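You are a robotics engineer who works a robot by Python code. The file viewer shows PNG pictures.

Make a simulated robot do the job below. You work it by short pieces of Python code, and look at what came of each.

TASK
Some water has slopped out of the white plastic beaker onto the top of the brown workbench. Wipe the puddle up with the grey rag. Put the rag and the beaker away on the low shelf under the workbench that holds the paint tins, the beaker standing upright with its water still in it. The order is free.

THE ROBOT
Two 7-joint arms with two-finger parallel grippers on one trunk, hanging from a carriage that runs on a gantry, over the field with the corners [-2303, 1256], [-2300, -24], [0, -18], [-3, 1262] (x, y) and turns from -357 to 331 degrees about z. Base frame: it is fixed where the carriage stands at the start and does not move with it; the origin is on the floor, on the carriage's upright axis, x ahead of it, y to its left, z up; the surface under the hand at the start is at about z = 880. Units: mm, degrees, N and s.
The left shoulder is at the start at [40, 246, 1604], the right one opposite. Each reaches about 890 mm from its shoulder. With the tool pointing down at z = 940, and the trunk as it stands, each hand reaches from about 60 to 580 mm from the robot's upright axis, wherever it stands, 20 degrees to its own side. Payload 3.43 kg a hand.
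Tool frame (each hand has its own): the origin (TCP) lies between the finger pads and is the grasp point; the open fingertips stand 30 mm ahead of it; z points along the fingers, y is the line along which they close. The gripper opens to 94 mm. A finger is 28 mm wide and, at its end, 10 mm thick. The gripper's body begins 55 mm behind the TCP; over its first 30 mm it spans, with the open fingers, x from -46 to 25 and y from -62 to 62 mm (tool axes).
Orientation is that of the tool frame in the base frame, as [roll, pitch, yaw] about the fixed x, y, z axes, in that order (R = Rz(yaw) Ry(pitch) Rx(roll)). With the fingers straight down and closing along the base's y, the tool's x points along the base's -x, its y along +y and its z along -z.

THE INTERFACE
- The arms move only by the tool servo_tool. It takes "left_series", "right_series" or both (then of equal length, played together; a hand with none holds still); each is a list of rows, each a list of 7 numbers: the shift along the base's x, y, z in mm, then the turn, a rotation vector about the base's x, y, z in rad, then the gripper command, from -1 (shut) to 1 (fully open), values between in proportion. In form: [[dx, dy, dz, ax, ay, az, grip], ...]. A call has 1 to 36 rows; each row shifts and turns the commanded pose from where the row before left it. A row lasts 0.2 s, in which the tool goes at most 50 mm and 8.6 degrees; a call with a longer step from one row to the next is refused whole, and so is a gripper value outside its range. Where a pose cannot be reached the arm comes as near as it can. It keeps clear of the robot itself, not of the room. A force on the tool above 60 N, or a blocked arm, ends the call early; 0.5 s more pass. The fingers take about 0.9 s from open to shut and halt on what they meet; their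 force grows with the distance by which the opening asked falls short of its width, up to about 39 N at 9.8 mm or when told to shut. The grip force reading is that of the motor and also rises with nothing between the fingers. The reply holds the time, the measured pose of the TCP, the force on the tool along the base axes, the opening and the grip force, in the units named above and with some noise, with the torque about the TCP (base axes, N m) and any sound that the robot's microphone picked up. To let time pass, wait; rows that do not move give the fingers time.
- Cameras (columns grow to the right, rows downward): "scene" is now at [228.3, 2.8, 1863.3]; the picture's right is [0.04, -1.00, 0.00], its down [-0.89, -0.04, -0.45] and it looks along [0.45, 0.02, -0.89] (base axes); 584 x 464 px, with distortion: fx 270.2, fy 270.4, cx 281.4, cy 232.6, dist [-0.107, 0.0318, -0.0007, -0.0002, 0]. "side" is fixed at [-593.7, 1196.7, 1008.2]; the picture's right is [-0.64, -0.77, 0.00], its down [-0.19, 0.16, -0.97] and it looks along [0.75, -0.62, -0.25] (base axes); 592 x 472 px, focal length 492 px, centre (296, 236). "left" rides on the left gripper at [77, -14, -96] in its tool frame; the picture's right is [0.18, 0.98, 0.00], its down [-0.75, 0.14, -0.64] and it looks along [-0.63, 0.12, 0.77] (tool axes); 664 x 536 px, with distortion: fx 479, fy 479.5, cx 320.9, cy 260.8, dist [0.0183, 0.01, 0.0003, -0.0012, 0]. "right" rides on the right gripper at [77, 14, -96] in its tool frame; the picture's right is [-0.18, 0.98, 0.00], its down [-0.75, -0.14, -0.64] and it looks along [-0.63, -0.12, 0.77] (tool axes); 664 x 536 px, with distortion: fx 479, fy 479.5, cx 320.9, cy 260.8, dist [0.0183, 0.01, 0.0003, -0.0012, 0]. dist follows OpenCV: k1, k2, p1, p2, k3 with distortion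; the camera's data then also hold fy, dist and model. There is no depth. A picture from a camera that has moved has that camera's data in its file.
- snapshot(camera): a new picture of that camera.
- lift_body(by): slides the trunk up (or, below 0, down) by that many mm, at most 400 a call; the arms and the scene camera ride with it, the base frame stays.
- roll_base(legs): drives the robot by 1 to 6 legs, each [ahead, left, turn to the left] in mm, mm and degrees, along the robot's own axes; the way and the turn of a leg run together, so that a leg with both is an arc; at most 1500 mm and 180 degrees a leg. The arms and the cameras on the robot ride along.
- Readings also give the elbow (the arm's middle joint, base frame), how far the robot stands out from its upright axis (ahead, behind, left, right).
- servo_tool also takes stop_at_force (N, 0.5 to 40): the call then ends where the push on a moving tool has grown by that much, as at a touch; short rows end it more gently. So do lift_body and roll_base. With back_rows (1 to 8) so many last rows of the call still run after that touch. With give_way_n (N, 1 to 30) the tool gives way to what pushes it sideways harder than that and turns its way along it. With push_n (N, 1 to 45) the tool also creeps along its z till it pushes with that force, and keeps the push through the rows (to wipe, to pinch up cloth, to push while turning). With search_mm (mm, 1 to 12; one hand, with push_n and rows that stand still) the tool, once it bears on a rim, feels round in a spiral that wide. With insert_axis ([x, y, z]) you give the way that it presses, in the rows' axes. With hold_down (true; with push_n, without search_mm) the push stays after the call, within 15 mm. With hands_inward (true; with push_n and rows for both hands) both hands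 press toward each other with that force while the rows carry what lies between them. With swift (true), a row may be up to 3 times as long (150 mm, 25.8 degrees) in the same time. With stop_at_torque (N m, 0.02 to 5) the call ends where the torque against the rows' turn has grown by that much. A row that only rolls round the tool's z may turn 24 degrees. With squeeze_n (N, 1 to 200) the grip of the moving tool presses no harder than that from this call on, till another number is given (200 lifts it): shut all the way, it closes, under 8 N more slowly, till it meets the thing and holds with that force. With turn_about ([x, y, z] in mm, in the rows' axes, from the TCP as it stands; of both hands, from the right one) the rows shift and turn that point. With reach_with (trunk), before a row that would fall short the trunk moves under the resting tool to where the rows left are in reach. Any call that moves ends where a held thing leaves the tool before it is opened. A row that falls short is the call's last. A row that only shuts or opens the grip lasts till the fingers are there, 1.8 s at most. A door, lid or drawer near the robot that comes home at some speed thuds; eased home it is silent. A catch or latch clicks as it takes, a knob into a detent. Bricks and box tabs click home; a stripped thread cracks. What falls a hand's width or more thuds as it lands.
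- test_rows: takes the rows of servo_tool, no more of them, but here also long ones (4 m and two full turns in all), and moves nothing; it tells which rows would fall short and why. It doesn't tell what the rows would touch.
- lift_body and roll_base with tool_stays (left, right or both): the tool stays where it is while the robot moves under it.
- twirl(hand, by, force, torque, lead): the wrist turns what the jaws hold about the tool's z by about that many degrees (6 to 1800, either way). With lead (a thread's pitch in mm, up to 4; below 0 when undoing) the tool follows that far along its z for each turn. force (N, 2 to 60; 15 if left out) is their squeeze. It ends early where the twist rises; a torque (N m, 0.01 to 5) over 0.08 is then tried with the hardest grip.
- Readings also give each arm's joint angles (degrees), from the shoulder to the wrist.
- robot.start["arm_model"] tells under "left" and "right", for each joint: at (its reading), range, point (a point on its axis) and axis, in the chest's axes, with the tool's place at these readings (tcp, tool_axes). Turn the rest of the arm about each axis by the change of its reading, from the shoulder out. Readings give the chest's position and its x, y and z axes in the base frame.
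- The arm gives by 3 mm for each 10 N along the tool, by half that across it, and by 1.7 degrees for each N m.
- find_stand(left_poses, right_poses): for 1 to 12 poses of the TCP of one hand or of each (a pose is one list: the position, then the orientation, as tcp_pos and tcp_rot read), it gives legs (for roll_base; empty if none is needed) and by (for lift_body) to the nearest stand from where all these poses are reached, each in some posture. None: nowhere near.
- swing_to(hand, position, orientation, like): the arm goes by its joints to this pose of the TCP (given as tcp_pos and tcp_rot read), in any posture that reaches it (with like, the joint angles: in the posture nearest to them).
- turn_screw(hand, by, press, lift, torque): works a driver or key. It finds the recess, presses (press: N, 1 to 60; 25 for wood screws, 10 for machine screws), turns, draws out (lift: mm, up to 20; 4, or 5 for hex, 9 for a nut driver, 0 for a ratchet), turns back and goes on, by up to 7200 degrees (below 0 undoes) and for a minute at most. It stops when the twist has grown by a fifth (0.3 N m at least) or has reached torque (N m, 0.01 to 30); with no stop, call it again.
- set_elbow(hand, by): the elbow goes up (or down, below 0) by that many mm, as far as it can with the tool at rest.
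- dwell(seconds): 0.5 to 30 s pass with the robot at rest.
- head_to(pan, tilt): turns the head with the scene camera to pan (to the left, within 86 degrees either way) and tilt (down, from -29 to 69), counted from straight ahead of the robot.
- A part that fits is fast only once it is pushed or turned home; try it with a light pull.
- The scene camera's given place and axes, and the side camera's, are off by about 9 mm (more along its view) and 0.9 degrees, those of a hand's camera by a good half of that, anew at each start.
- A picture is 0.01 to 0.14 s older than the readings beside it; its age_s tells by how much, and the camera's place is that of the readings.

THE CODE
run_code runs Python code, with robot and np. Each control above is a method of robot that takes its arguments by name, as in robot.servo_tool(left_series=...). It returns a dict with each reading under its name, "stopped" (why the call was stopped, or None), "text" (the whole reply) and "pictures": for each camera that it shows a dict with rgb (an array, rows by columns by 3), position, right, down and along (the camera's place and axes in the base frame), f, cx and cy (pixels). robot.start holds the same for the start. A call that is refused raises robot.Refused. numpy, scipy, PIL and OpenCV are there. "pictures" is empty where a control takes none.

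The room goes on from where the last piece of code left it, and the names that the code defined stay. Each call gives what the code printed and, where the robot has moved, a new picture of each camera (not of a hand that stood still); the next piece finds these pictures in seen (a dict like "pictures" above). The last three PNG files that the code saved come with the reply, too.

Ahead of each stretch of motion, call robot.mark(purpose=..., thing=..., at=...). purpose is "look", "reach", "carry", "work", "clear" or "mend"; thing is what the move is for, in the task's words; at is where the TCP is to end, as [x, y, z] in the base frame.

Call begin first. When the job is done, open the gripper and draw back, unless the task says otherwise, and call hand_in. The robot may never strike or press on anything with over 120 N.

Request:
begin()

```text
The code runs in /workdir/runs/start0.
time_s: 0.0
left_tcp_pos: [575.8, 340.4, 1179.3]
left_tcp_rot: [180.0, 0.0, 179.9]
left_wrist_force: [0.2, 0.4, -0.4]
left_ft_torque: [-0.01, -0.01, 0.0]
left_gripper_width: 94.1
left_grasp_force: 0.1
left_joint angles: [29.1, 7.8, -2.7, 72.1, 36.4, -103.7, -37.0]
left_elbow: [232.0, 290.6, 1325.4]
right_tcp_pos: [582.1, -158.5, 1091.4]
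right_tcp_rot: [180.0, -0.1, 179.9]
right_wrist_force: [-0.1, 0.2, -1.4]
right_ft_torque: [0.01, -0.02, 0.04]
right_gripper_width: 94.4
right_grasp_force: 0.1
right_joint angles: [28.3, -5.3, -9.2, 59.7, 11.4, -88.4, -0.8]
right_elbow: [228.0, -207.9, 1326.8]
trunk travel left (down, up): [-757.0, 24.0]
robot x, y, heading: [4.4, -1.3, 0.0]
stands out: [629.0, 94.0, 402.0, 309.0]
chest position: [0.3, 0.1, 1602.6]
chest axes: [[1.0, 0.0, 0.0], [0.0, 1.0, 0.0], [0.0, 0.0, 1.0]]
head pan, tilt: [2.3, 63.4]
at 0 s; pictures: scene, right, left, side
```

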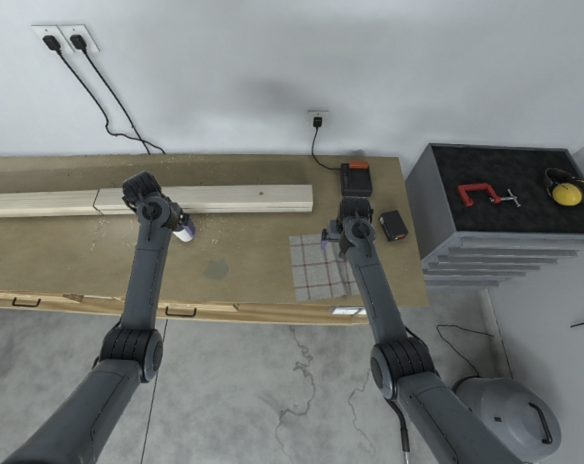

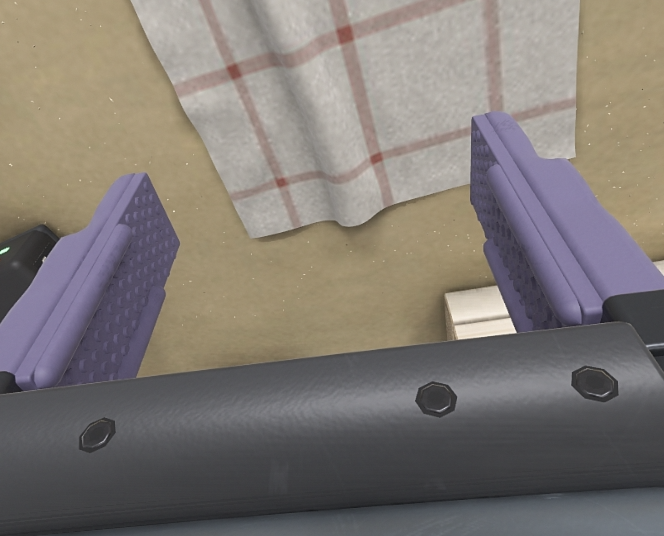

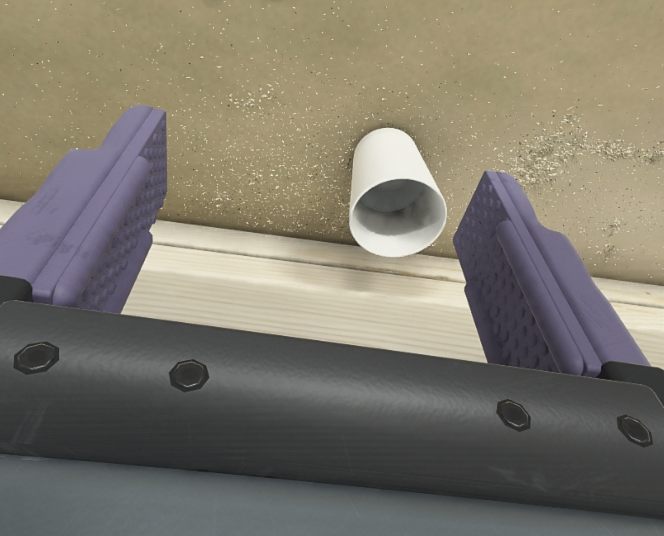

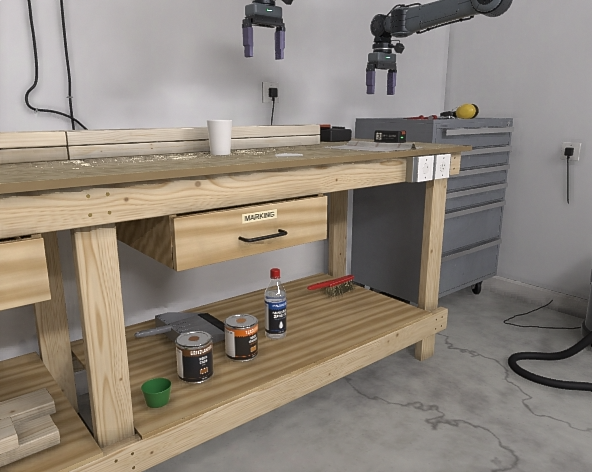

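```python
import cv2, json
from PIL import Image
S=robot.start
print(S.keys())
for k,p in S['pictures'].items():
    print(k,{a:(b if a!='rgb' else b.shape) for a,b in p.items()})
print(S['arm_model'])
def save(p,name,box=None,sc=2):
    im=p['rgb'] if isinstance(p,dict) else p
    if box: im=im[box[1]:box[3],box[0]:box[2]]
    im=cv2.resize(np.ascontiguousarray(im).astype(np.uint8),None,fx=sc,fy=sc,interpolation=cv2.INTER_CUBIC)
    Image.fromarray(im).save(name)
P0=S['pictures']
save(P0['scene'],'a.png',(130,150,450,350),4)
save(P0['side'],'b.png',(60,180,460,472),3)
save(P0['side'],'c.png',(170,90,490,210),4)
```

```text
dict_keys(['stopped', 'text', 'time_s', 'left_tcp_pos', 'left_tcp_rot', 'left_wrist_force', 'left_ft_torque', 'left_gripper_width', 'left_grasp_force', 'left_joint angles', 'left_elbow', 'right_tcp_pos', 'right_tcp_rot', 'right_wrist_force', 'right_ft_torque', 'right_gripper_width', 'right_grasp_force', 'right_joint angles', 'right_elbow', 'trunk travel left (down, up)', 'robot x, y, heading', 'stands out', 'chest position', 'chest axes', 'head pan, tilt', 'pictures', 'arm_model'])
scene {'position': array([ 228.3,    2.8, 1863.3]), 'right': array([ 0.0401, -0.9992,  0.    ]), 'down': array([-0.8935, -0.0359, -0.4477]), 'along': array([ 0.4474,  0.018 , -0.8942]), 'f': 270.2, 'cx': 281.4, 'cy': 232.6, 'fy': 270.4, 'dist': array([-0.107 ,  0.0318, -0.0007, -0.0002,  0.    ]), 'model': 'radial', 'age_s': 0.047, 'rgb': (464, 584, 3)}
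right {'position': array([ 506.8, -145.9, 1187.7]), 'right': array([ 1.825e-01,  9.832e-01, -7.000e-04]), 'down': array([ 0.7538, -0.1395,  0.6421]), 'along': array([ 0.6312, -0.1178, -0.7667]), 'f': 479.0, 'cx': 320.9, 'cy': 260.8, 'fy': 479.5, 'dist': array([ 0.0183,  0.01  ,  0.0003, -0.0012,  0.    ]), 'model': 'radial', 'age_s': 0.046, 'rgb': (536, 664, 3)}
left {'position': array([ 497.8,  324.8, 1273.9]), 'right': array([-1.845e-01,  9.828e-01,  2.000e-04]), 'down': array([0.7534, 0.1413, 0.6422]), 'along': array([ 0.6312,  0.1187, -0.7665]), 'f': 479.0, 'cx': 320.9, 'cy': 260.8, 'fy': 479.5, 'dist': array([ 0.0183,  0.01  ,  0.0003, -0.0012,  0.    ]), 'model': 'radial', 'age_s': 0.037, 'rgb': (536, 664, 3)}
side {'position': array([-593.7, 1196.7, 1008.2]), 'right': array([-0.6376, -0.7703,  0.    ]), 'down': array([-0.1924,  0.1592, -0.9683]), 'along': array([ 0.7459, -0.6174, -0.2497]), 'f': 492.3, 'cx': 296.0, 'cy': 236.0, 'age_s': 0.034, 'rgb': (472, 592, 3)}
{'left': {'at': [29.12, 7.78, -2.7, 72.1, 36.4, -103.74, -37.03], 'range': [[-66.0, 170.0], [-23.0, 147.0], [-147.0, 147.0], [2.0, 144.0], [-84.0, 84.0], [-115.0, 115.0], [-172.0, 172.0]], 'point': [[40.0, 173.2, 0.0], [40.0, 246.2, 0.0], [89.0, 259.9, -88.0], [230.7, 290.6, -278.2], [514.5, 294.2, -254.4], [575.1, 339.9, -235.9], [575.1, 339.9, -290.9]], 'axis': [[0.0, -1.0, 0.0], [0.8736, 0.0, 0.4866], [-0.4822, -0.1353, 0.8656], [0.0246, -0.9897, -0.141], [-0.1897, -0.1431, 0.9714], [0.6022, -0.7983, 0.0], [-0.0001, 0.0, 1.0]], 'slides': [False, False, False, False, False, False, False], 'tcp': [575.1, 339.9, -425.9], 'tool_axes': [[-1.0, 0.0, -0.0001], [0.0, 1.0, 0.0], [0.0001, 0.0, -1.0]]}, 'right': {'at': [28.3, -5.33, -9.18, 59.7, 11.39, -88.43, -0.8], 'range': [[-66.0, 170.0], [-23.0, 147.0], [-147.0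, 147.0], [2.0, 144.0], [-84.0, 84.0], [-115.0, 115.0], [-172.0, 172.0]], 'point': [[40.0, -173.2, 0.0], [40.0, -246.2, 0.0], [88.0, -236.7, -89.1], [226.9, -209.7, -282.0], [504.1, -157.6, -320.9], [582.2, -158.7, -323.0], [582.2, -158.7, -378.0]], 'axis': [[0.0, -1.0, 0.0], [-0.8805, 0.0, -0.474], [0.472, 0.0929, -0.8767], [0.184, -0.9829, -0.0051], [-0.0275, 0.0001, -0.9996], [-0.0136, -0.9999, 0.0003], [-0.0002, -0.0003, -1.0]], 'slides': [False, False, False, False, False, False, False], 'tcp': [582.2, -158.7, -513.0], 'tool_axes': [[-1.0, -0.0003, 0.0002], [-0.0003, 1.0, -0.0003], [-0.0002, -0.0003, -1.0]]}}
at 0 s; pictures: a.png, b.png, c.png
```

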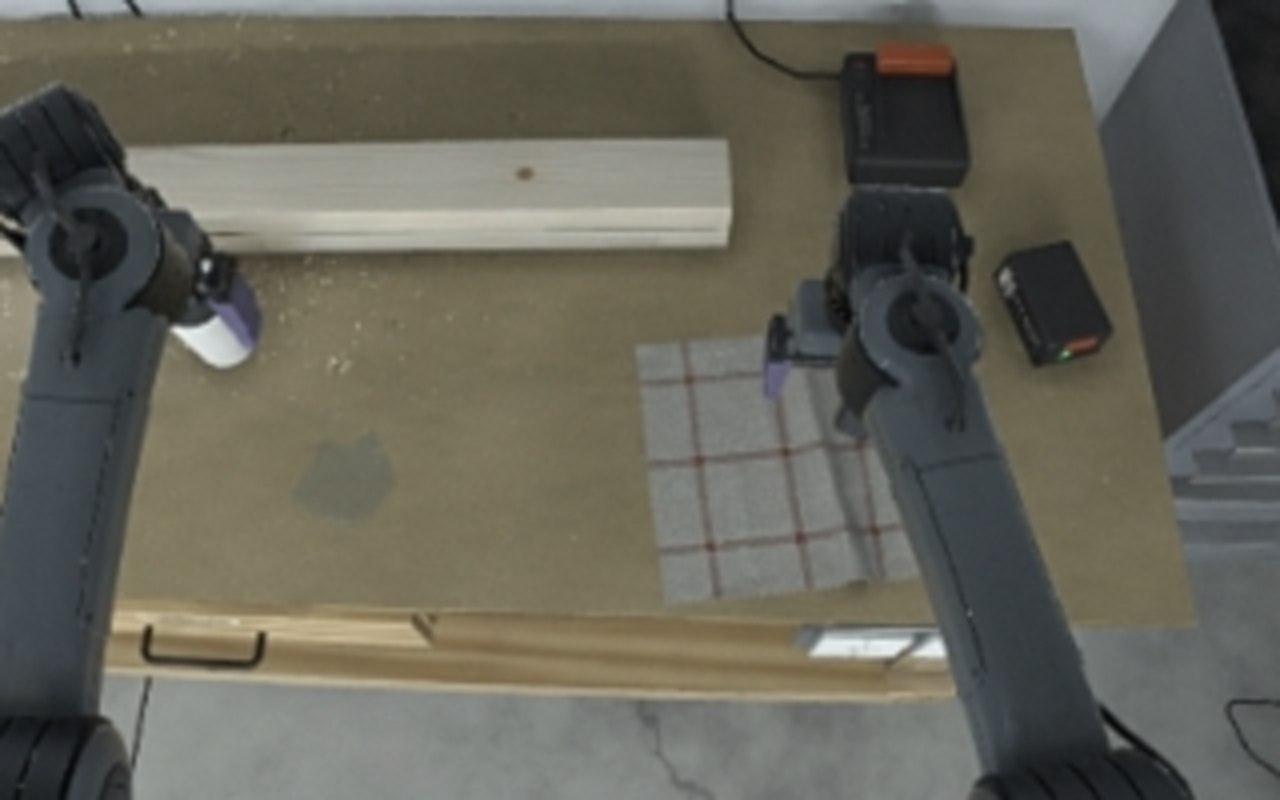

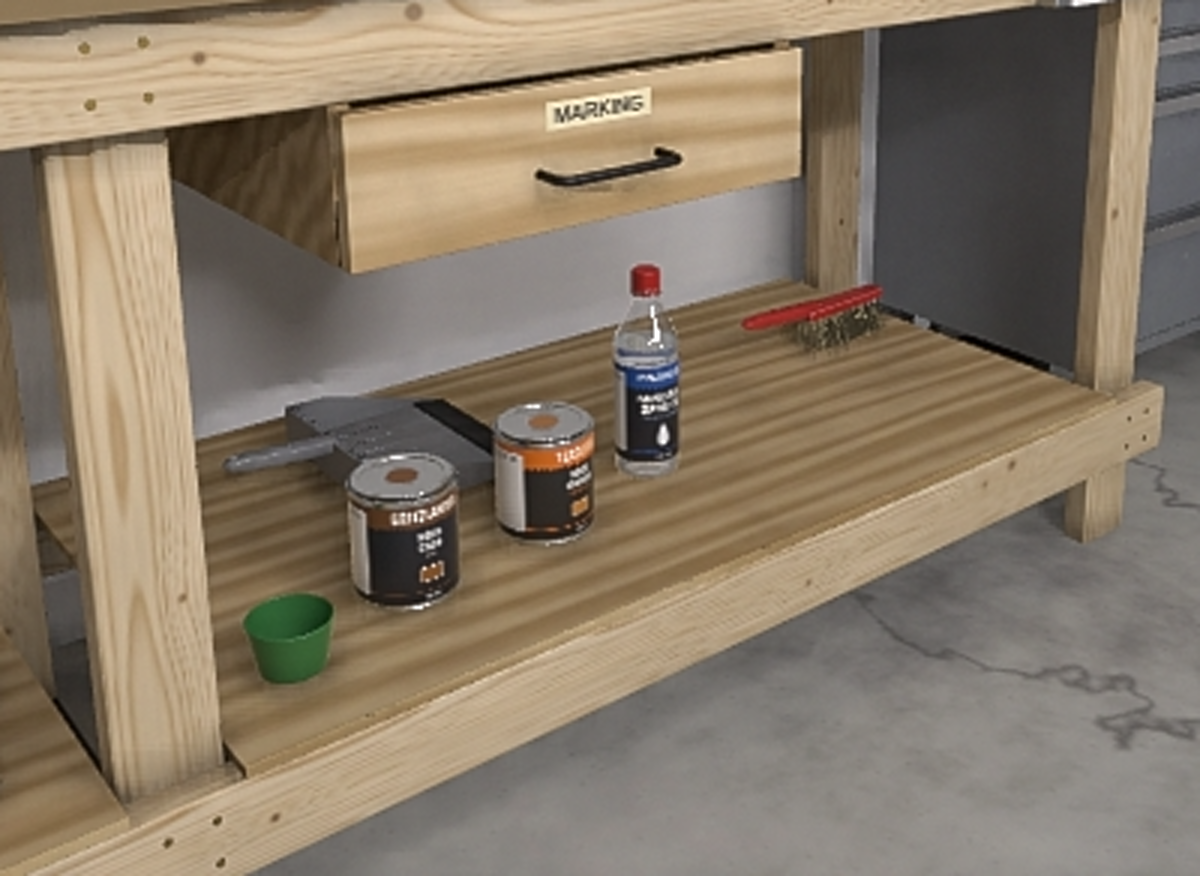

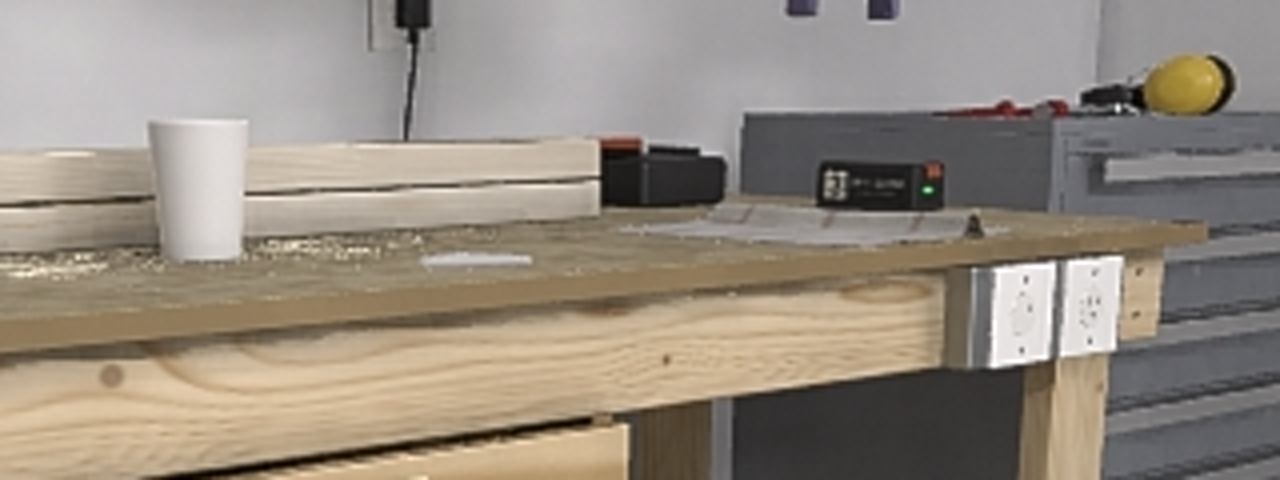

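```python
from scipy.spatial.transform import Rotation as Rot
np.set_printoptions(precision=1,suppress=True,linewidth=150)
def Kd(p):
    K=np.array([[p['f'],0,p['cx']],[0,p.get('fy',p['f']),p['cy']],[0,0,1.]])
    return K,np.array(p.get('dist',np.zeros(5)),float)
def ray(p,uv):
    K,d=Kd(p)
    x=cv2.undistortPointsIter(np.array([[uv]],float),K,d,None,None,(3,100,1e-9))[0,0]
    v=x[0]*np.array(p['right'])+x[1]*np.array(p['down'])+np.array(p['along'])
    return np.array(p['position'],float),v/np.linalg.norm(v)
def onpl(p,uv,val,ax=2):
    o,v=ray(p,uv); return o+v*(val-o[ax])/v[ax]
def proj(p,X):
    K,d=Kd(p); X=np.atleast_2d(np.array(X,float))-p['position']
    c=np.stack([X@p['right'],X@p['down'],X@p['along']],1)
    return cv2.projectPoints(c,np.zeros(3),np.zeros(3),K,d)[0][:,0]
def tri(*obs):
    A=np.zeros((3,3));b=np.zeros(3);R=[ray(p,uv) for p,uv in obs]
    for o,v in R:
        M=np.eye(3)-np.outer(v,v);A+=M;b+=M@o
    X=np.linalg.solve(A,b)
    return X,[round(float(np.linalg.norm(np.cross(X-o,v))),1) for o,v in R]
sc,sd,L,Rr=P0['scene'],P0['side'],P0['left'],P0['right']
A=lambda u,v:(130+(u+.5)/4-.5,150+(v+.5)/4-.5)
B=lambda u,v:(60+(u+.5)/3-.5,180+(v+.5)/3-.5)
C=lambda u,v:(170+(u+.5)/4-.5,90+(v+.5)/4-.5)
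print('bench corner',tri((sc,A(1195,625)),(sd,C(1207,224))))
print('puddle',tri((sc,A(345,478)),(sd,C(477,260))))
print('rag corner',tri((sc,A(637,346)),(sd,C(618,230)),(Rr,(576,157))))
print('rag corner',tri((sc,A(637,346)),(Rr,(576,157))))
for n,uv in dict(pud=(345,478),pl=(293,490),pr=(396,470),pt=(350,435),pb=(345,520),e1=(120,600),e2=(660,612),e3=(1195,625),r1=(637,346),r2=(666,603),r3=(870,580),cup=(225,345),bat=(1035,365),bat2=(995,272),plank=(728,247)).items():
    print(n,onpl(sc,A(*uv),880))
for n,uv in dict(c1=(576,157),c2=(253,238),ridge_end=(350,226),x1=(346,35),x2=(235,71),x3=(281,182),x4=(377,158)).items(): print(n,onpl(Rr,uv,880))
print('cup top',tri((L,(398,217)),(sd,C(198,122))))
print('cup bottom',onpl(L,(386,157),880),onpl(sd,C(201,258),880))
for z in (150,200,250):
  print(z,[onpl(sd,B(*uv),z) for uv in [(245,778),(1163,388),(645,465),(545,525),(405,590)]], onpl(sc,A(500,693),z), onpl(sc,A(900,702),z))
print('floor foot',onpl(sd,B(1088,542),0))
save(L,'a.png',(300,100,500,300),4)
save(Rr,'b.png',(100,0,620,300),2)
save(sc,'c.png',(180,235,260,305),10)
```

```text
bench corner (array([ 443.3, -535.3,  873.5]), [4.3, 4.3])
puddle (array([556. , 270.3, 876.4]), [1.9, 1.9])
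rag corner (array([701.5,  -3.7, 880.1]), [5.8, 2.2, 5.6])
rag corner (array([692.9,  -7. , 897.2]), [4.0, 4.0])
pud [553.4 267.8 880. ]
pl [539.  316.5 880. ]
pr [563.8 219.5 880. ]
pt [597.6 269.2 880. ]
pb [511.9 261.9 880. ]
e1 [424.2 462.9 880. ]
e2 [438.5 -36.8 880. ]
e3 [ 438.4 -534.3  880. ]
r1 [705.6  -8.3 880. ]
r2 [446.9 -42.  880. ]
r3 [ 474.3 -230.1  880. ]
cup [689.5 413.1 880. ]
bat [ 700.  -414.6  880. ]
bat2 [ 807.7 -386.1  880. ]
plank [ 826.  -101.6  880. ]
c1 [699.    1.4 880. ]
c2 [ 726.6 -242.6  880. ]
ridge_end [ 729.1 -164.   880. ]
x1 [ 589.6 -146.1  880. ]
x2 [ 597.7 -217.8  880. ]
x3 [ 680.5 -208.2  880. ]
x4 [ 673.9 -136.6  880. ]
cup top (array([692.4, 422.4, 975.5]), [2.4, 2.4])
cup bottom [690.6 421.2 880. ] [673.7 437.9 880. ]
150 [array([552.6, 787.1, 150. ]), array([ 544. , -615.8,  150. ]), array([827.7, 129. , 150. ]), array([774.7, 320.1, 150. ]), array([748.6, 521.8, 150. ])] [459.3 176.7 150. ] [ 466.7 -439.2  150. ]
200 [array([485.9, 811. , 200. ]), array([ 477.7, -510.2,  200. ]), array([744.8, 191.2, 200. ]), array([695. , 371.1, 200. ]), array([670.4, 561.1, 200. ])] [452.5 171.7 200. ] [ 459.7 -426.3  200. ]
250 [array([419.1, 834.8, 250. ]), array([ 411.4, -404.6,  250. ]), array([662. , 253.4, 250. ]), array([615.3, 422.2, 250. ]), array([592.2, 600.4, 250. ])] [445.8 166.6 250. ] [ 452.8 -413.4  250. ]
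floor foot [ 494.9 -383.9    0. ]
at 0 s; pictures: a.png, b.png, c.png
```

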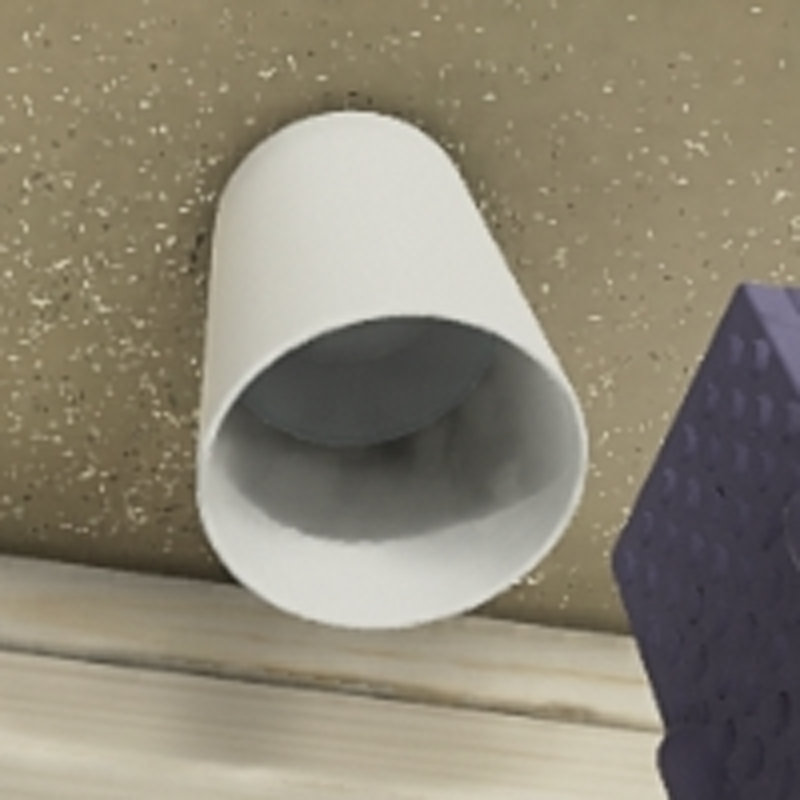

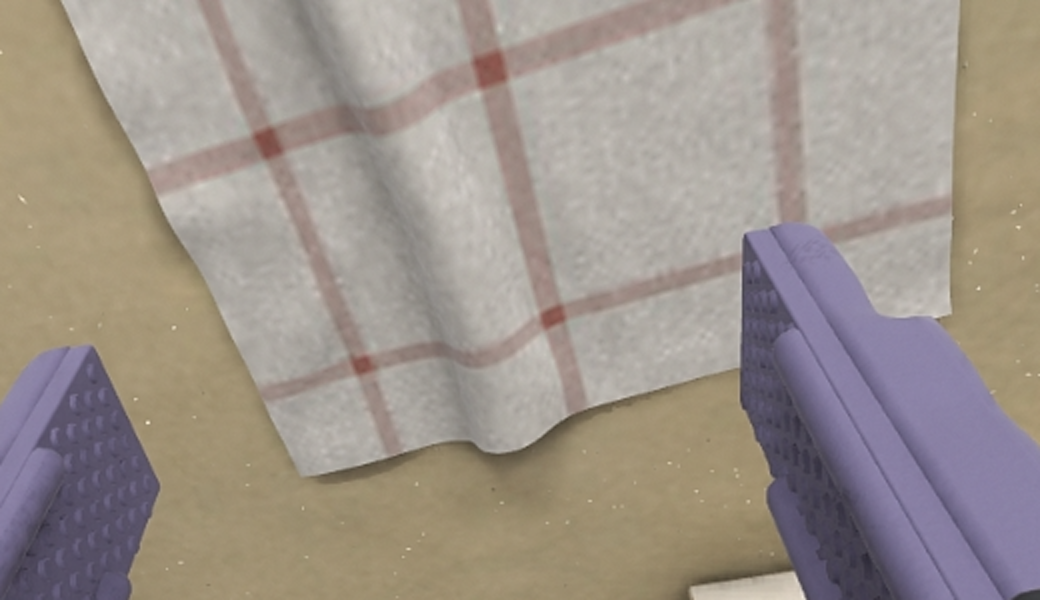

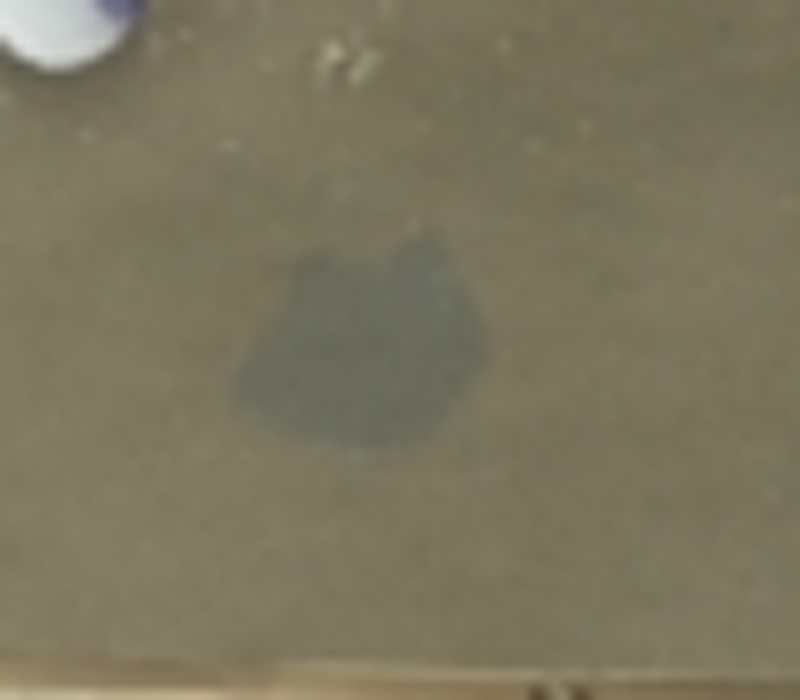

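```python
from scipy.optimize import least_squares
AM=S['arm_model']
def fk(h,q):
    m=AM[h];R=np.eye(3);t=np.zeros(3);pts=[]
    for i in range(7):
        p=np.array(m['point'][i]);a=np.array(m['axis'][i]);a=a/np.linalg.norm(a)
        pts.append(R@p+t)
        Ri=Rot.from_rotvec(a*np.radians(q[i]-m['at'][i])).as_matrix()
        t=t+R@(p-Ri@p);R=R@Ri
    return R@np.array(m['tcp'])+t,R@np.array(m['tool_axes']).T,np.array(pts)
Rdown=np.diag([-1.,1,-1])
def ori(tilt,yaw):
    return (Rot.from_euler('z',yaw,degrees=True)*Rot.from_euler('y',-tilt,degrees=True)).as_matrix()@Rdown
def rpy(R): return list(Rot.from_matrix(R).as_euler('xyz',degrees=True))
def ik(h,p,R,chest,hd=0,q0=None):
    Rc=Rot.from_euler('z',hd,degrees=True).as_matrix()
    pl=Rc.T@(np.array(p)-chest);Rl=Rc.T@R
    q0=np.array(AM[h]['at'] if q0 is None else q0);rg=np.array(AM[h]['range'])
    def f(q):
        a,b,_=fk(h,q);return np.r_[a-pl,300*Rot.from_matrix(b@Rl.T).as_rotvec(),0.02*(q-q0)]
    r=least_squares(f,q0,bounds=(rg[:,0],rg[:,1]))
    pts=fk(h,r.x)[2]@Rc.T+chest
    return r.x,round(float(np.linalg.norm(r.fun[:6])),1),pts[3],pts[5]
# beaker rim
D=lambda u,v:(300+(u+.5)/4-.5,100+(v+.5)/4-.5)
rim=[(198,490),(215,425),(280,355),(350,322),(420,314),(500,335),(565,390),(588,455),(565,530),(500,593),(440,620),(375,629),(290,612),(225,560)]
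def circ(P):
    r=least_squares(lambda c:np.hypot(P[:,0]-c[0],P[:,1]-c[1])-c[2],[*P[:,:2].mean(0),30]);return r.x,np.abs(r.fun).max()
for z in (970,975,980,985): print(z,circ(np.array([onpl(L,D(*u),z) for u in rim])))
bot=[(218,205),(245,158),(295,122),(355,110),(410,122),(450,160)]
print('bottom',circ(np.array([onpl(L,D(*u),880) for u in bot])))
wat=[(243,405),(280,433),(335,446),(400,435),(460,400),(495,352)]
for z in (915,925,935,945):print('water',z,circ(np.array([onpl(L,D(*u),z) for u in wat])))
print('side heights',proj(sd,[[691,421,880],[691,421,975]]),C(201,259),C(198,122))
print('drawer',[onpl(sd,B(*uv),455,0) for uv in [(352,273),(802,176),(802,47),(1160,0),(1130,385),(1095,390)]])
print('apron',[onpl(sd,C(*uv),455,0) for uv in [(945,370),(990,367),(1118,352)]])
print('shelf things',[onpl(sd,B(*uv),222) for uv in [(645,462),(835,340),(880,325),(545,522)]])
ch=np.array([0,0,1602.6-135])
print(ik('left',[691,421,950],ori(45,15),ch))
print(ik('right',[592,-178,910],ori(0,10),ch))
for p in ([605,320,910],[500,210,910]):print(ik('right',p,ori(0,10),np.array([0,400,1370])))
ch=np.array([0,0,850.])
print(ik('left',[570,40,290],ori(45,-15),ch))
print(ik('right',[620,-200,480],ori(45,0),ch))
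print(ik('right',[640,-200,270],ori(45,0),ch))
print(robot.find_stand(left_poses=[[691,421,950]+rpy(ori(45,15))],right_poses=[[592,-178,908]+rpy(ori(0,10))])['text'])
```

```text
970 (array([696.9, 422.5,  36.9]), np.float64(0.48442995202260164))
975 (array([693.6, 420.9,  36.3]), np.float64(0.4764597326015547))
980 (array([690.3, 419.3,  35.7]), np.float64(0.4684895130625293))
985 (array([687. , 417.7,  35.1]), np.float64(0.46051929354683097))
bottom (array([690.7, 420. ,  28.5]), np.float64(0.2905571900071884))
water 915 (array([694.6, 421.1,  31.2]), np.float64(0.2725291260100704))
water 925 (array([689.1, 418.4,  30.4]), np.float64(0.2649356705389643))
water 935 (array([683.6, 415.7,  29.5]), np.float64(0.257342214806318))
water 945 (array([678.1, 413. ,  28.6]), np.float64(0.24974875926554319))
side heights [[221.7 153.4]
 [220.5 120.7]] (219.875, 154.375) (219.125, 120.125)
drawer [array([455. , 699.9, 632.1]), array([455. , 207. , 629.9]), array([455. , 209.9, 761.6]), array([ 455. , -396.5,  754.1]), array([ 455. , -395.3,  242.6]), array([ 455. , -317.7,  256.5])]
apron [array([ 455. , -157.7,  766.9]), array([ 455. , -220. ,  763.8]), array([ 455. , -413.6,  760.2])]
shelf things [array([714.9, 213.6, 222. ]), array([ 860.5, -247.6,  222. ]), array([ 862.1, -344. ,  222. ]), array([665.7, 389.8, 222. ])]
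(array([ 30.4,   1.3,  25.5,  49.4,   3.2, -33.2, -15.4]), 0.0, array([ 235.5,  267.4, 1190. ]), array([ 561.2,  386.2, 1084.4]))
(array([ 32. ,  -4.5,  -5.6,  47. ,   4.3, -79.3,  -7.1]), 0.0, array([ 245.3, -216.8, 1197.8]), array([ 592. , -178.1, 1100. ]))
(array([ 35.5, -10.2, -14.6,  55.5,   9.3, -92.3,  -1.5]), 0.0, array([ 257.3,  221.8, 1117.1]), array([ 605. ,  319.9, 1100. ]))
(array([  12.8,   -0.4,   -9.3,   90.7,    7.1, -103.5,   -7.8]), 0.0, array([ 145.3,  161.2, 1046.5]), array([ 500. ,  209.9, 1100. ]))
(array([  5.6, -15.4,  -8.5,  70. ,   8.1, -32.5, -17.9]), 0.0, array([102.4, 151.5, 529.3]), array([440.2,  74.8, 424.4]))
(array([ 11.6,   0.3,  -9.2,  97.9,  11.2, -64.4,  -2.2]), 0.0, array([ 138.4, -243.2,  524.3]), array([ 485.6, -200.1,  614.3]))
(array([ 17.2,  -1.3,  -7.3,  56.4,   5.2, -28.8,   3.4]), 0.0, array([ 169.8, -234.4,  535.7]), array([ 505.6, -200.1,  404.3]))
legs: []
by: -400.0
at 0 s; pictures: scene, side
```

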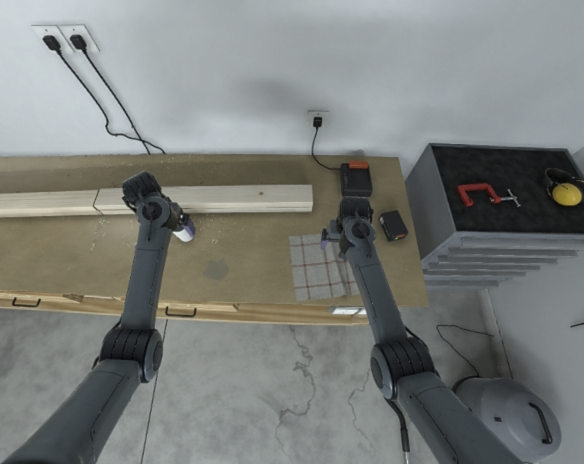

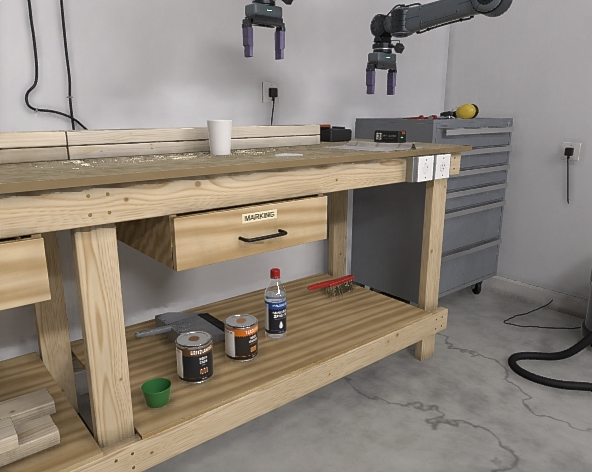

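```python
from scipy.interpolate import PchipInterpolator
st=dict(S)
def upd(r,show=True):
    st.update({k:v for k,v in r.items() if k!='pictures'})
    if show: print(r['text'])
    return r
def pose(h): return np.array(st[h+'_tcp_pos'],float),Rot.from_euler('xyz',st[h+'_tcp_rot'],degrees=True).as_matrix()
def rows(h,pts,R=None,n=8,g=1,p0=None):
    p,R0=pose(h)
    if p0 is not None:p=np.array(p0,float)
    P=np.vstack([p,np.atleast_2d(np.array(pts,float))])
    d=np.r_[0,np.cumsum(np.linalg.norm(np.diff(P,axis=0),axis=1)+1e-6)];d/=d[-1]
    s=(1-np.cos(np.linspace(0,np.pi,n+1)))/2
    Q=PchipInterpolator(d,P)(s)
    rv=np.zeros(3) if R is None else Rot.from_matrix(R@R0.T).as_rotvec()
    return [[*map(float,Q[i+1]-Q[i]),*map(float,rv*(s[i+1]-s[i])),float(g)] for i in range(n)]
still=lambda g,n=1:[[0,0,0,0,0,0,g]]*n
cup=np.array([690.5,420,952.]);Rc=ori(45,15)
pre=cup-95*Rc[:,2]
robot.mark(purpose='reach',thing='white plastic beaker',at=cup.tolist())
upd(robot.lift_body(by=-130),False)
print(st['stopped'],st['left_tcp_pos'],st['right_tcp_pos'])
rw=rows('left',pre,Rc,10)
t=robot.test_rows(left_series=rw+[[*(cup-pre),0,0,0,1]]);print(t['text'])
r=upd(robot.servo_tool(left_series=rw))
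```

```text
None [576.0, 339.9, 1049.1] [582.4, -157.9, 960.8]
every row is in reach
time_s: 4.6
left_tcp_pos: [625.1, 403.0, 1019.1]
left_tcp_rot: [-179.8, 45.0, -164.9]
left_wrist_force: [0.1, -0.7, 0.4]
left_ft_torque: [0.04, 0.01, 0.0]
left_gripper_width: 94.1
left_grasp_force: 0.1
left_joint angles: [21.0, -13.1, 33.9, 81.6, 9.0, -48.9, -32.1]
left_elbow: [184.2, 185.6, 1170.9]
right_tcp_pos: [582.4, -157.6, 960.6]
right_tcp_rot: [180.0, -0.1, 179.9]
right_wrist_force: [-0.3, 0.4, -0.4]
right_ft_torque: [-0.04, 0.01, 0.01]
right_gripper_width: 94.4
right_grasp_force: 0.0
right_joint angles: [28.3, -5.2, -9.1, 59.8, 10.5, -88.5, 0.0]
right_elbow: [227.3, -210.3, 1194.3]
left joints allow a turn about the tool's z of: [310.0, 0.0]
trunk travel left (down, up): [-627.0, 154.0]
robot x, y, heading: [4.4, -1.3, 0.0]
stands out: [670.0, 94.0, 467.0, 308.0]
chest position: [0.3, -1.0, 1474.2]
chest axes: [[1.0, 0.0, 0.0], [0.0, 1.0, 0.0], [0.0, 0.0, 1.0]]
head pan, tilt: [2.3, 63.4]
at 5 s; pictures: scene, right, left, side
```

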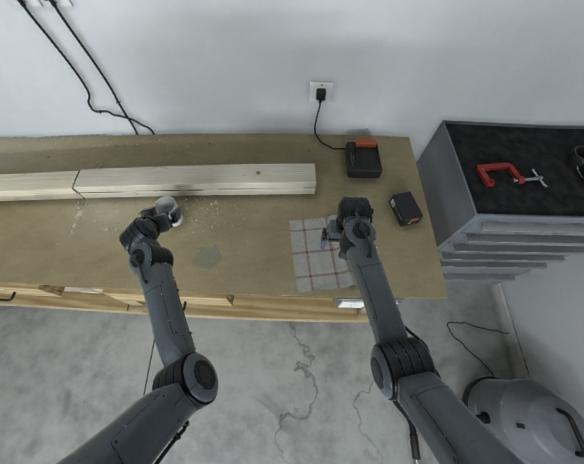

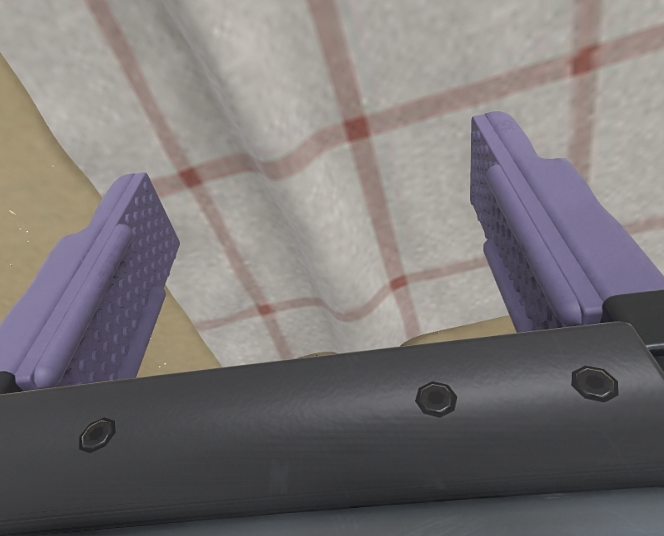

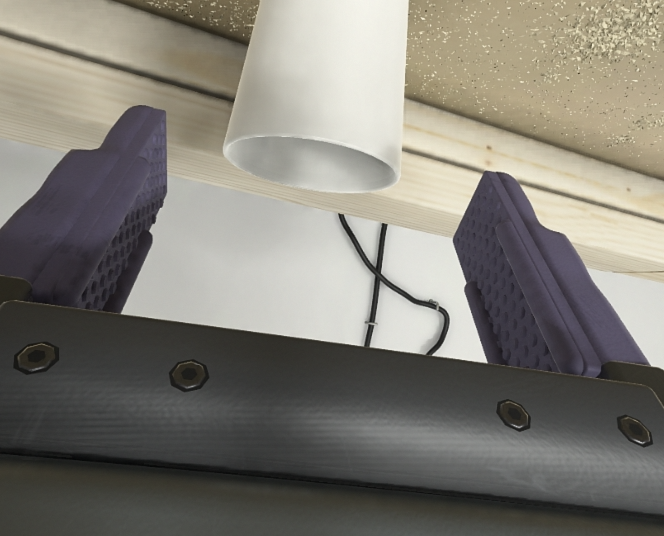

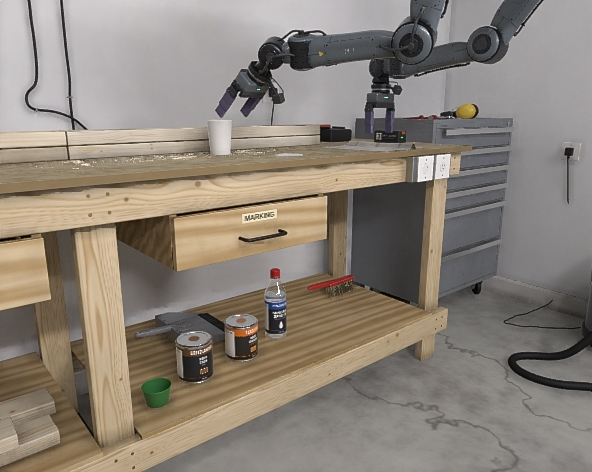

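```python
P1=dict(seen);L1=P1['left'];R1=P1['right']
rim1=[(223,152),(235,140),(265,135),(310,138),(355,149),(388,163),(401,177),(388,188),(350,193),(305,190),(260,178),(235,166)]
for z in (974,976,979,982): print(z,circ(np.array([onpl(L1,u,z) for u in rim1])))
for a,b in [((346,35),(357,129)),((235,71),(191,177)),((281,182),(265,309)),((377,158),(399,283)),((287,61),(281,171)),((338,180),(345,317))]:
    print(tri((Rr,a),(R1,b)))
# fingertip check of camera mount
for h,p in (('left',L1),('right',R1)):
    t,R=pose(h)
    print(h,proj(p,[t+R@np.array([x,y,30]) for y in (-47,47) for x in (-12,12)]))
im=L1['rgb'].copy()
a=np.linspace(0,2*np.pi,40)
for u in proj(L1,np.c_[690.5+35.8*np.cos(a),420+35.8*np.sin(a),979+0*a]): cv2.circle(im,(int(round(u[0])),int(round(u[1]))),1,(255,0,0),-1)
save(im,'a.png',(100,50,560,300),2)
```

```text
974 (array([707.5, 426.3,  38.8]), np.float64(1.1752001083639811))
976 (array([701. , 424.1,  37.5]), np.float64(1.136026771567309))
979 (array([691.2, 420.7,  35.5]), np.float64(1.0772667662103075))
982 (array([681.4, 417.3,  33.6]), np.float64(1.0185067612960808))
(array([ 592.4, -146.5,  869.5]), [0.4, 0.4])
(array([ 598.5, -219.4,  875.7]), [0.8, 0.8])
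(array([ 683.7, -209.8,  874.1]), [0.4, 0.4])
(array([ 676.2, -136.9,  875.8]), [0.4, 0.4])
(array([ 597. , -181.7,  884.4]), [2.2, 2.2])
(array([ 680. , -166.2,  891. ]), [0.2, 0.2])
left [[162.8 196.1]
 [160.6 123. ]
 [452.8 241.2]
 [481.6 178.6]]
right [[196.5 243.5]
 [168.6 181.6]
 [485.3 199.6]
 [488.3 127.5]]
at 5 s; pictures: a.png
```

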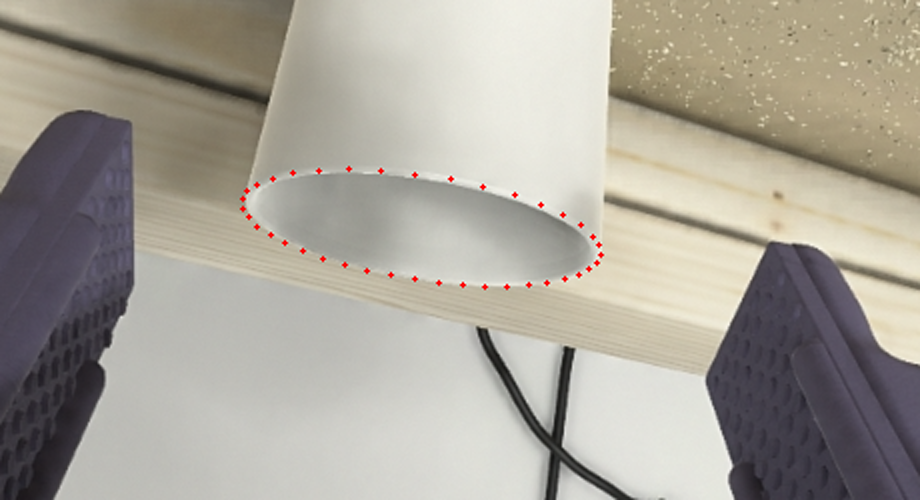

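```python
cup=np.array([690.5,420.3,951.])
robot.mark(purpose='reach',thing='white plastic beaker',at=cup.tolist())
r=upd(robot.servo_tool(left_series=rows('left',cup,Rc,7)),False)
print(r['stopped'],r['left_tcp_pos'],r['left_wrist_force'])
if r['stopped'] is None and np.linalg.norm(r['left_wrist_force'])<3:
    r=upd(robot.servo_tool(left_series=still(-1,2),squeeze_n=14))
```

```text
None [690.1, 420.6, 950.1] [-0.2, -0.2, -0.6]
time_s: 8.4
left_tcp_pos: [690.2, 420.7, 950.1]
left_tcp_rot: [-179.9, 45.0, -164.9]
left_wrist_force: [-0.4, -0.7, 0.1]
left_mean force: [0.09, 0.02, -0.07]
left_ft_torque: [-0.05, -0.02, 0.04]
left_gripper_width: 74.8
left_grasp_force: 11.7
left_joint angles: [33.5, -2.9, 36.4, 47.9, 5.3, -31.4, -28.3]
left_elbow: [250.6, 249.4, 1206.3]
right_tcp_pos: [582.3, -157.7, 960.4]
right_tcp_rot: [180.0, -0.1, 179.9]
right_wrist_force: [0.5, 0.3, -0.2]
right_mean force: [-0.11, -0.09, -0.14]
right_ft_torque: [0.01, 0.01, 0.01]
right_gripper_width: 94.4
right_grasp_force: 0.0
right_joint angles: [28.3, -5.2, -9.1, 59.8, 10.5, -88.5, 0.0]
right_elbow: [226.0, -209.1, 1193.6]
left joints allow a turn about the tool's z of: [320.0, -310.0]
trunk travel left (down, up): [-627.0, 154.0]
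robot x, y, heading: [4.4, -1.3, 0.0]
stands out: [732.0, 94.0, 475.0, 308.0]
chest position: [0.3, -1.0, 1474.2]
chest axes: [[1.0, 0.0, 0.0], [0.0, 1.0, 0.0], [0.0, 0.0, 1.0]]
head pan, tilt: [2.3, 63.4]
at 8 s; pictures: scene, left, side
```

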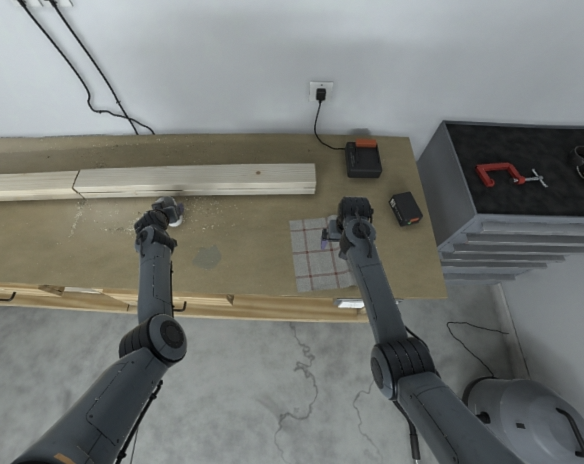

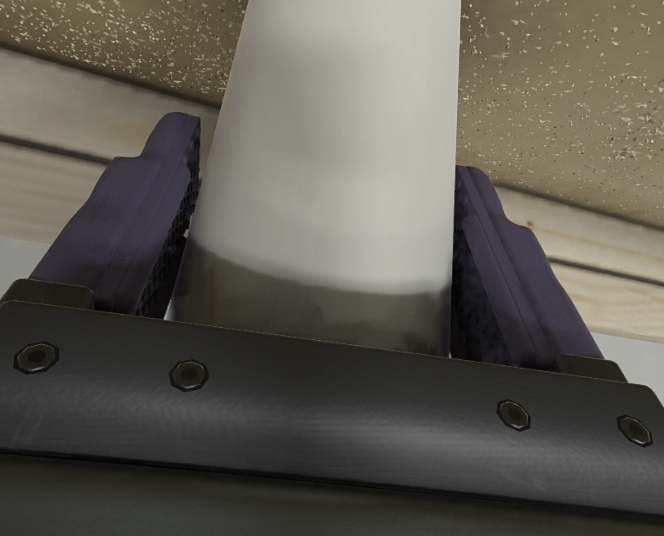

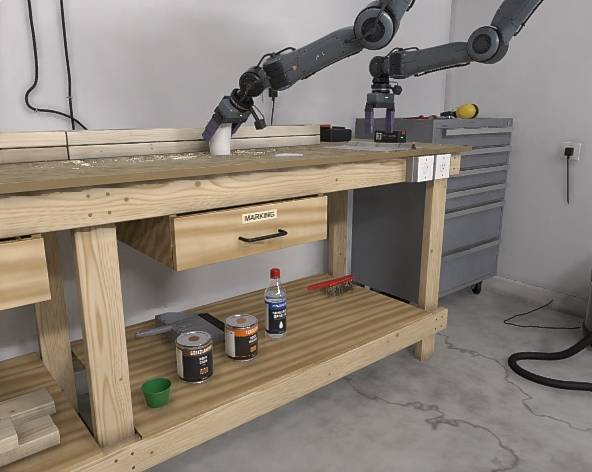

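```python
r=upd(robot.dwell(seconds=0.5),False)
print(r['left_gripper_width'],r['left_grasp_force'],r['left_mean force'])
s=robot.snapshot(camera='side')['pictures']['side'];save(s,'a.png',(170,70,300,170),7)
Lg=robot.snapshot(camera='left')['pictures']['left'];save(Lg,'b.png',None,1)
```

```text
74.8 11.4 [0.16, 0.04, -0.15]
at 9 s; pictures: scene, side, a.png, b.png
```

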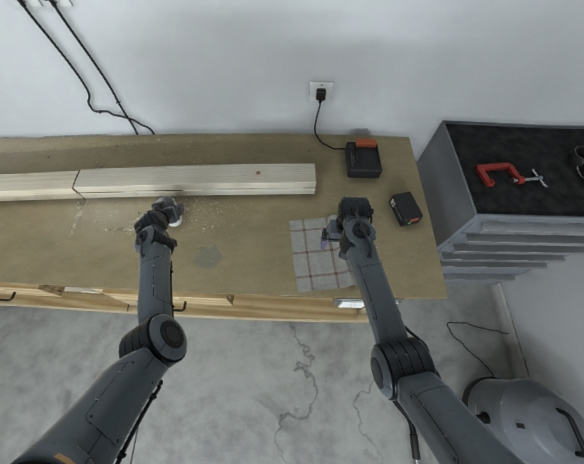

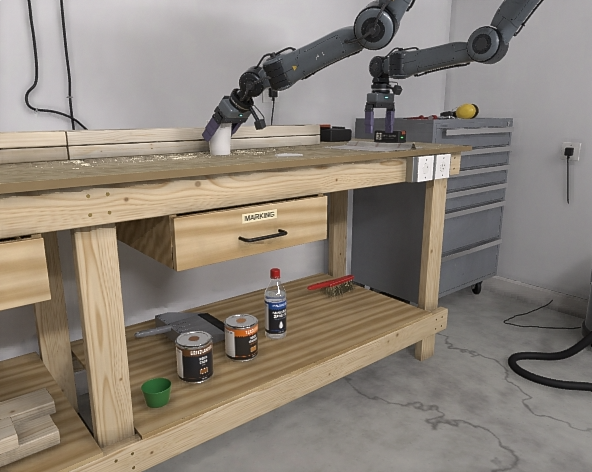

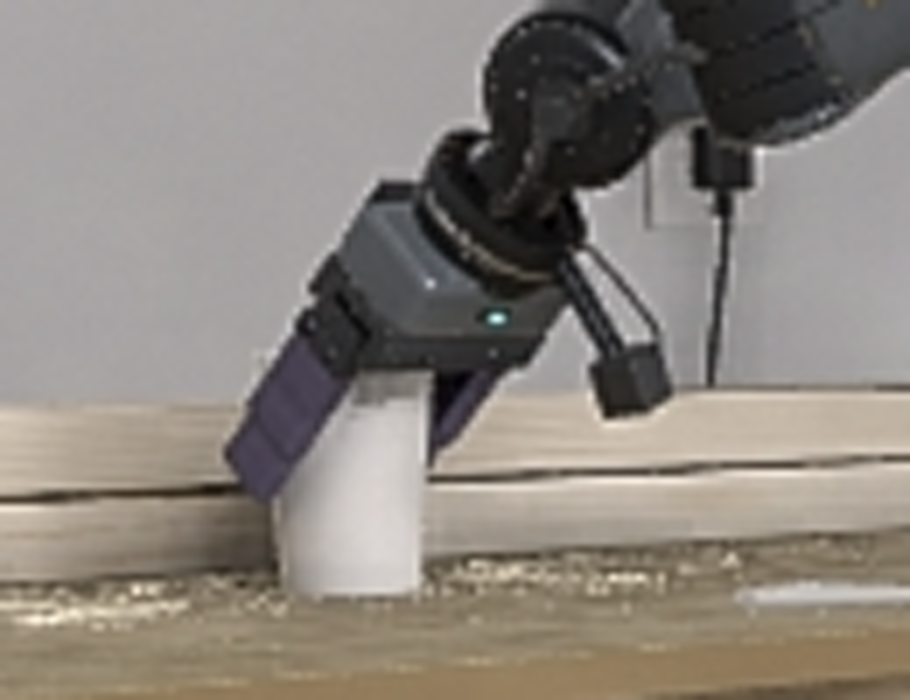

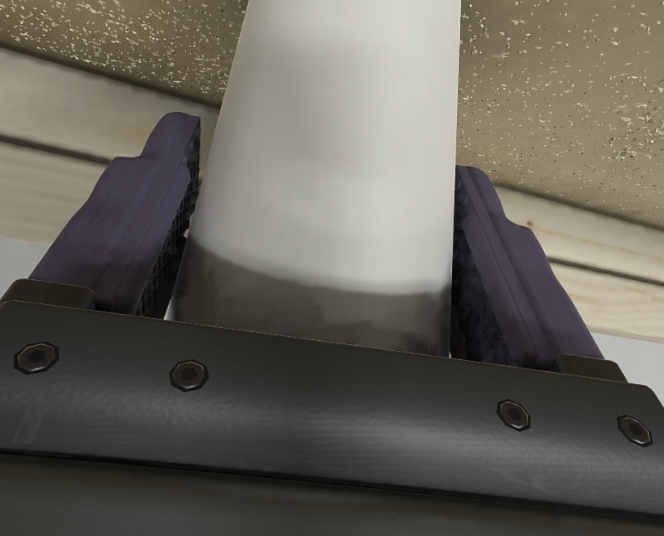

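```python
carry=np.array([540,390,1140.])
robot.mark(purpose='carry',thing='white plastic beaker',at=carry.tolist())
r=upd(robot.servo_tool(left_series=rows('left',[688,420.3,968],Rc,4,-1)+still(-1,3)),False)
print(r['stopped'],r['left_tcp_pos'],r['left_mean force'],r['left_gripper_width'],r['left_grasp_force'])
if r['stopped'] is None and r['left_mean force'][2]<-0.8:
    r=upd(robot.servo_tool(left_series=rows('left',[[665,415,1030],carry],Rc,12,-1)+still(-1,2)))
```

```text
None [686.9, 420.1, 968.3] [-0.17, -0.03, -1.48] 74.8 11.6
time_s: 13.7
left_tcp_pos: [541.1, 390.6, 1138.9]
left_tcp_rot: [179.6, 45.0, -165.4]
left_wrist_force: [0.2, -0.1, -0.8]
left_mean force: [0.06, -0.17, -1.55]
left_ft_torque: [0.01, -0.01, 0.01]
left_gripper_width: 75.2
left_grasp_force: 11.7
left_joint angles: [8.5, -11.0, 20.1, 113.3, 21.6, -71.0, -32.8]
left_elbow: [115.0, 191.4, 1149.8]
right_tcp_pos: [582.2, -157.8, 960.3]
right_tcp_rot: [180.0, -0.1, 179.9]
right_wrist_force: [-0.2, -0.9, -0.4]
right_mean force: [0.01, 0.24, -0.01]
right_ft_torque: [0.0, -0.02, -0.03]
right_gripper_width: 94.4
right_grasp_force: 0.0
right_joint angles: [28.3, -5.2, -9.1, 59.8, 10.5, -88.5, 0.0]
right_elbow: [225.6, -211.6, 1190.1]
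left joints allow a turn about the tool's z of: [280.0, 0.0]
trunk travel left (down, up): [-627.0, 154.0]
robot x, y, heading: [4.4, -1.3, 0.0]
stands out: [628.0, 94.0, 444.0, 309.0]
chest position: [0.2, -1.0, 1474.3]
chest axes: [[1.0, 0.0, -0.0001], [0.0, 1.0, -0.0001], [0.0001, 0.0001, 1.0]]
head pan, tilt: [2.3, 63.4]
at 14 s; pictures: scene, left, side
```

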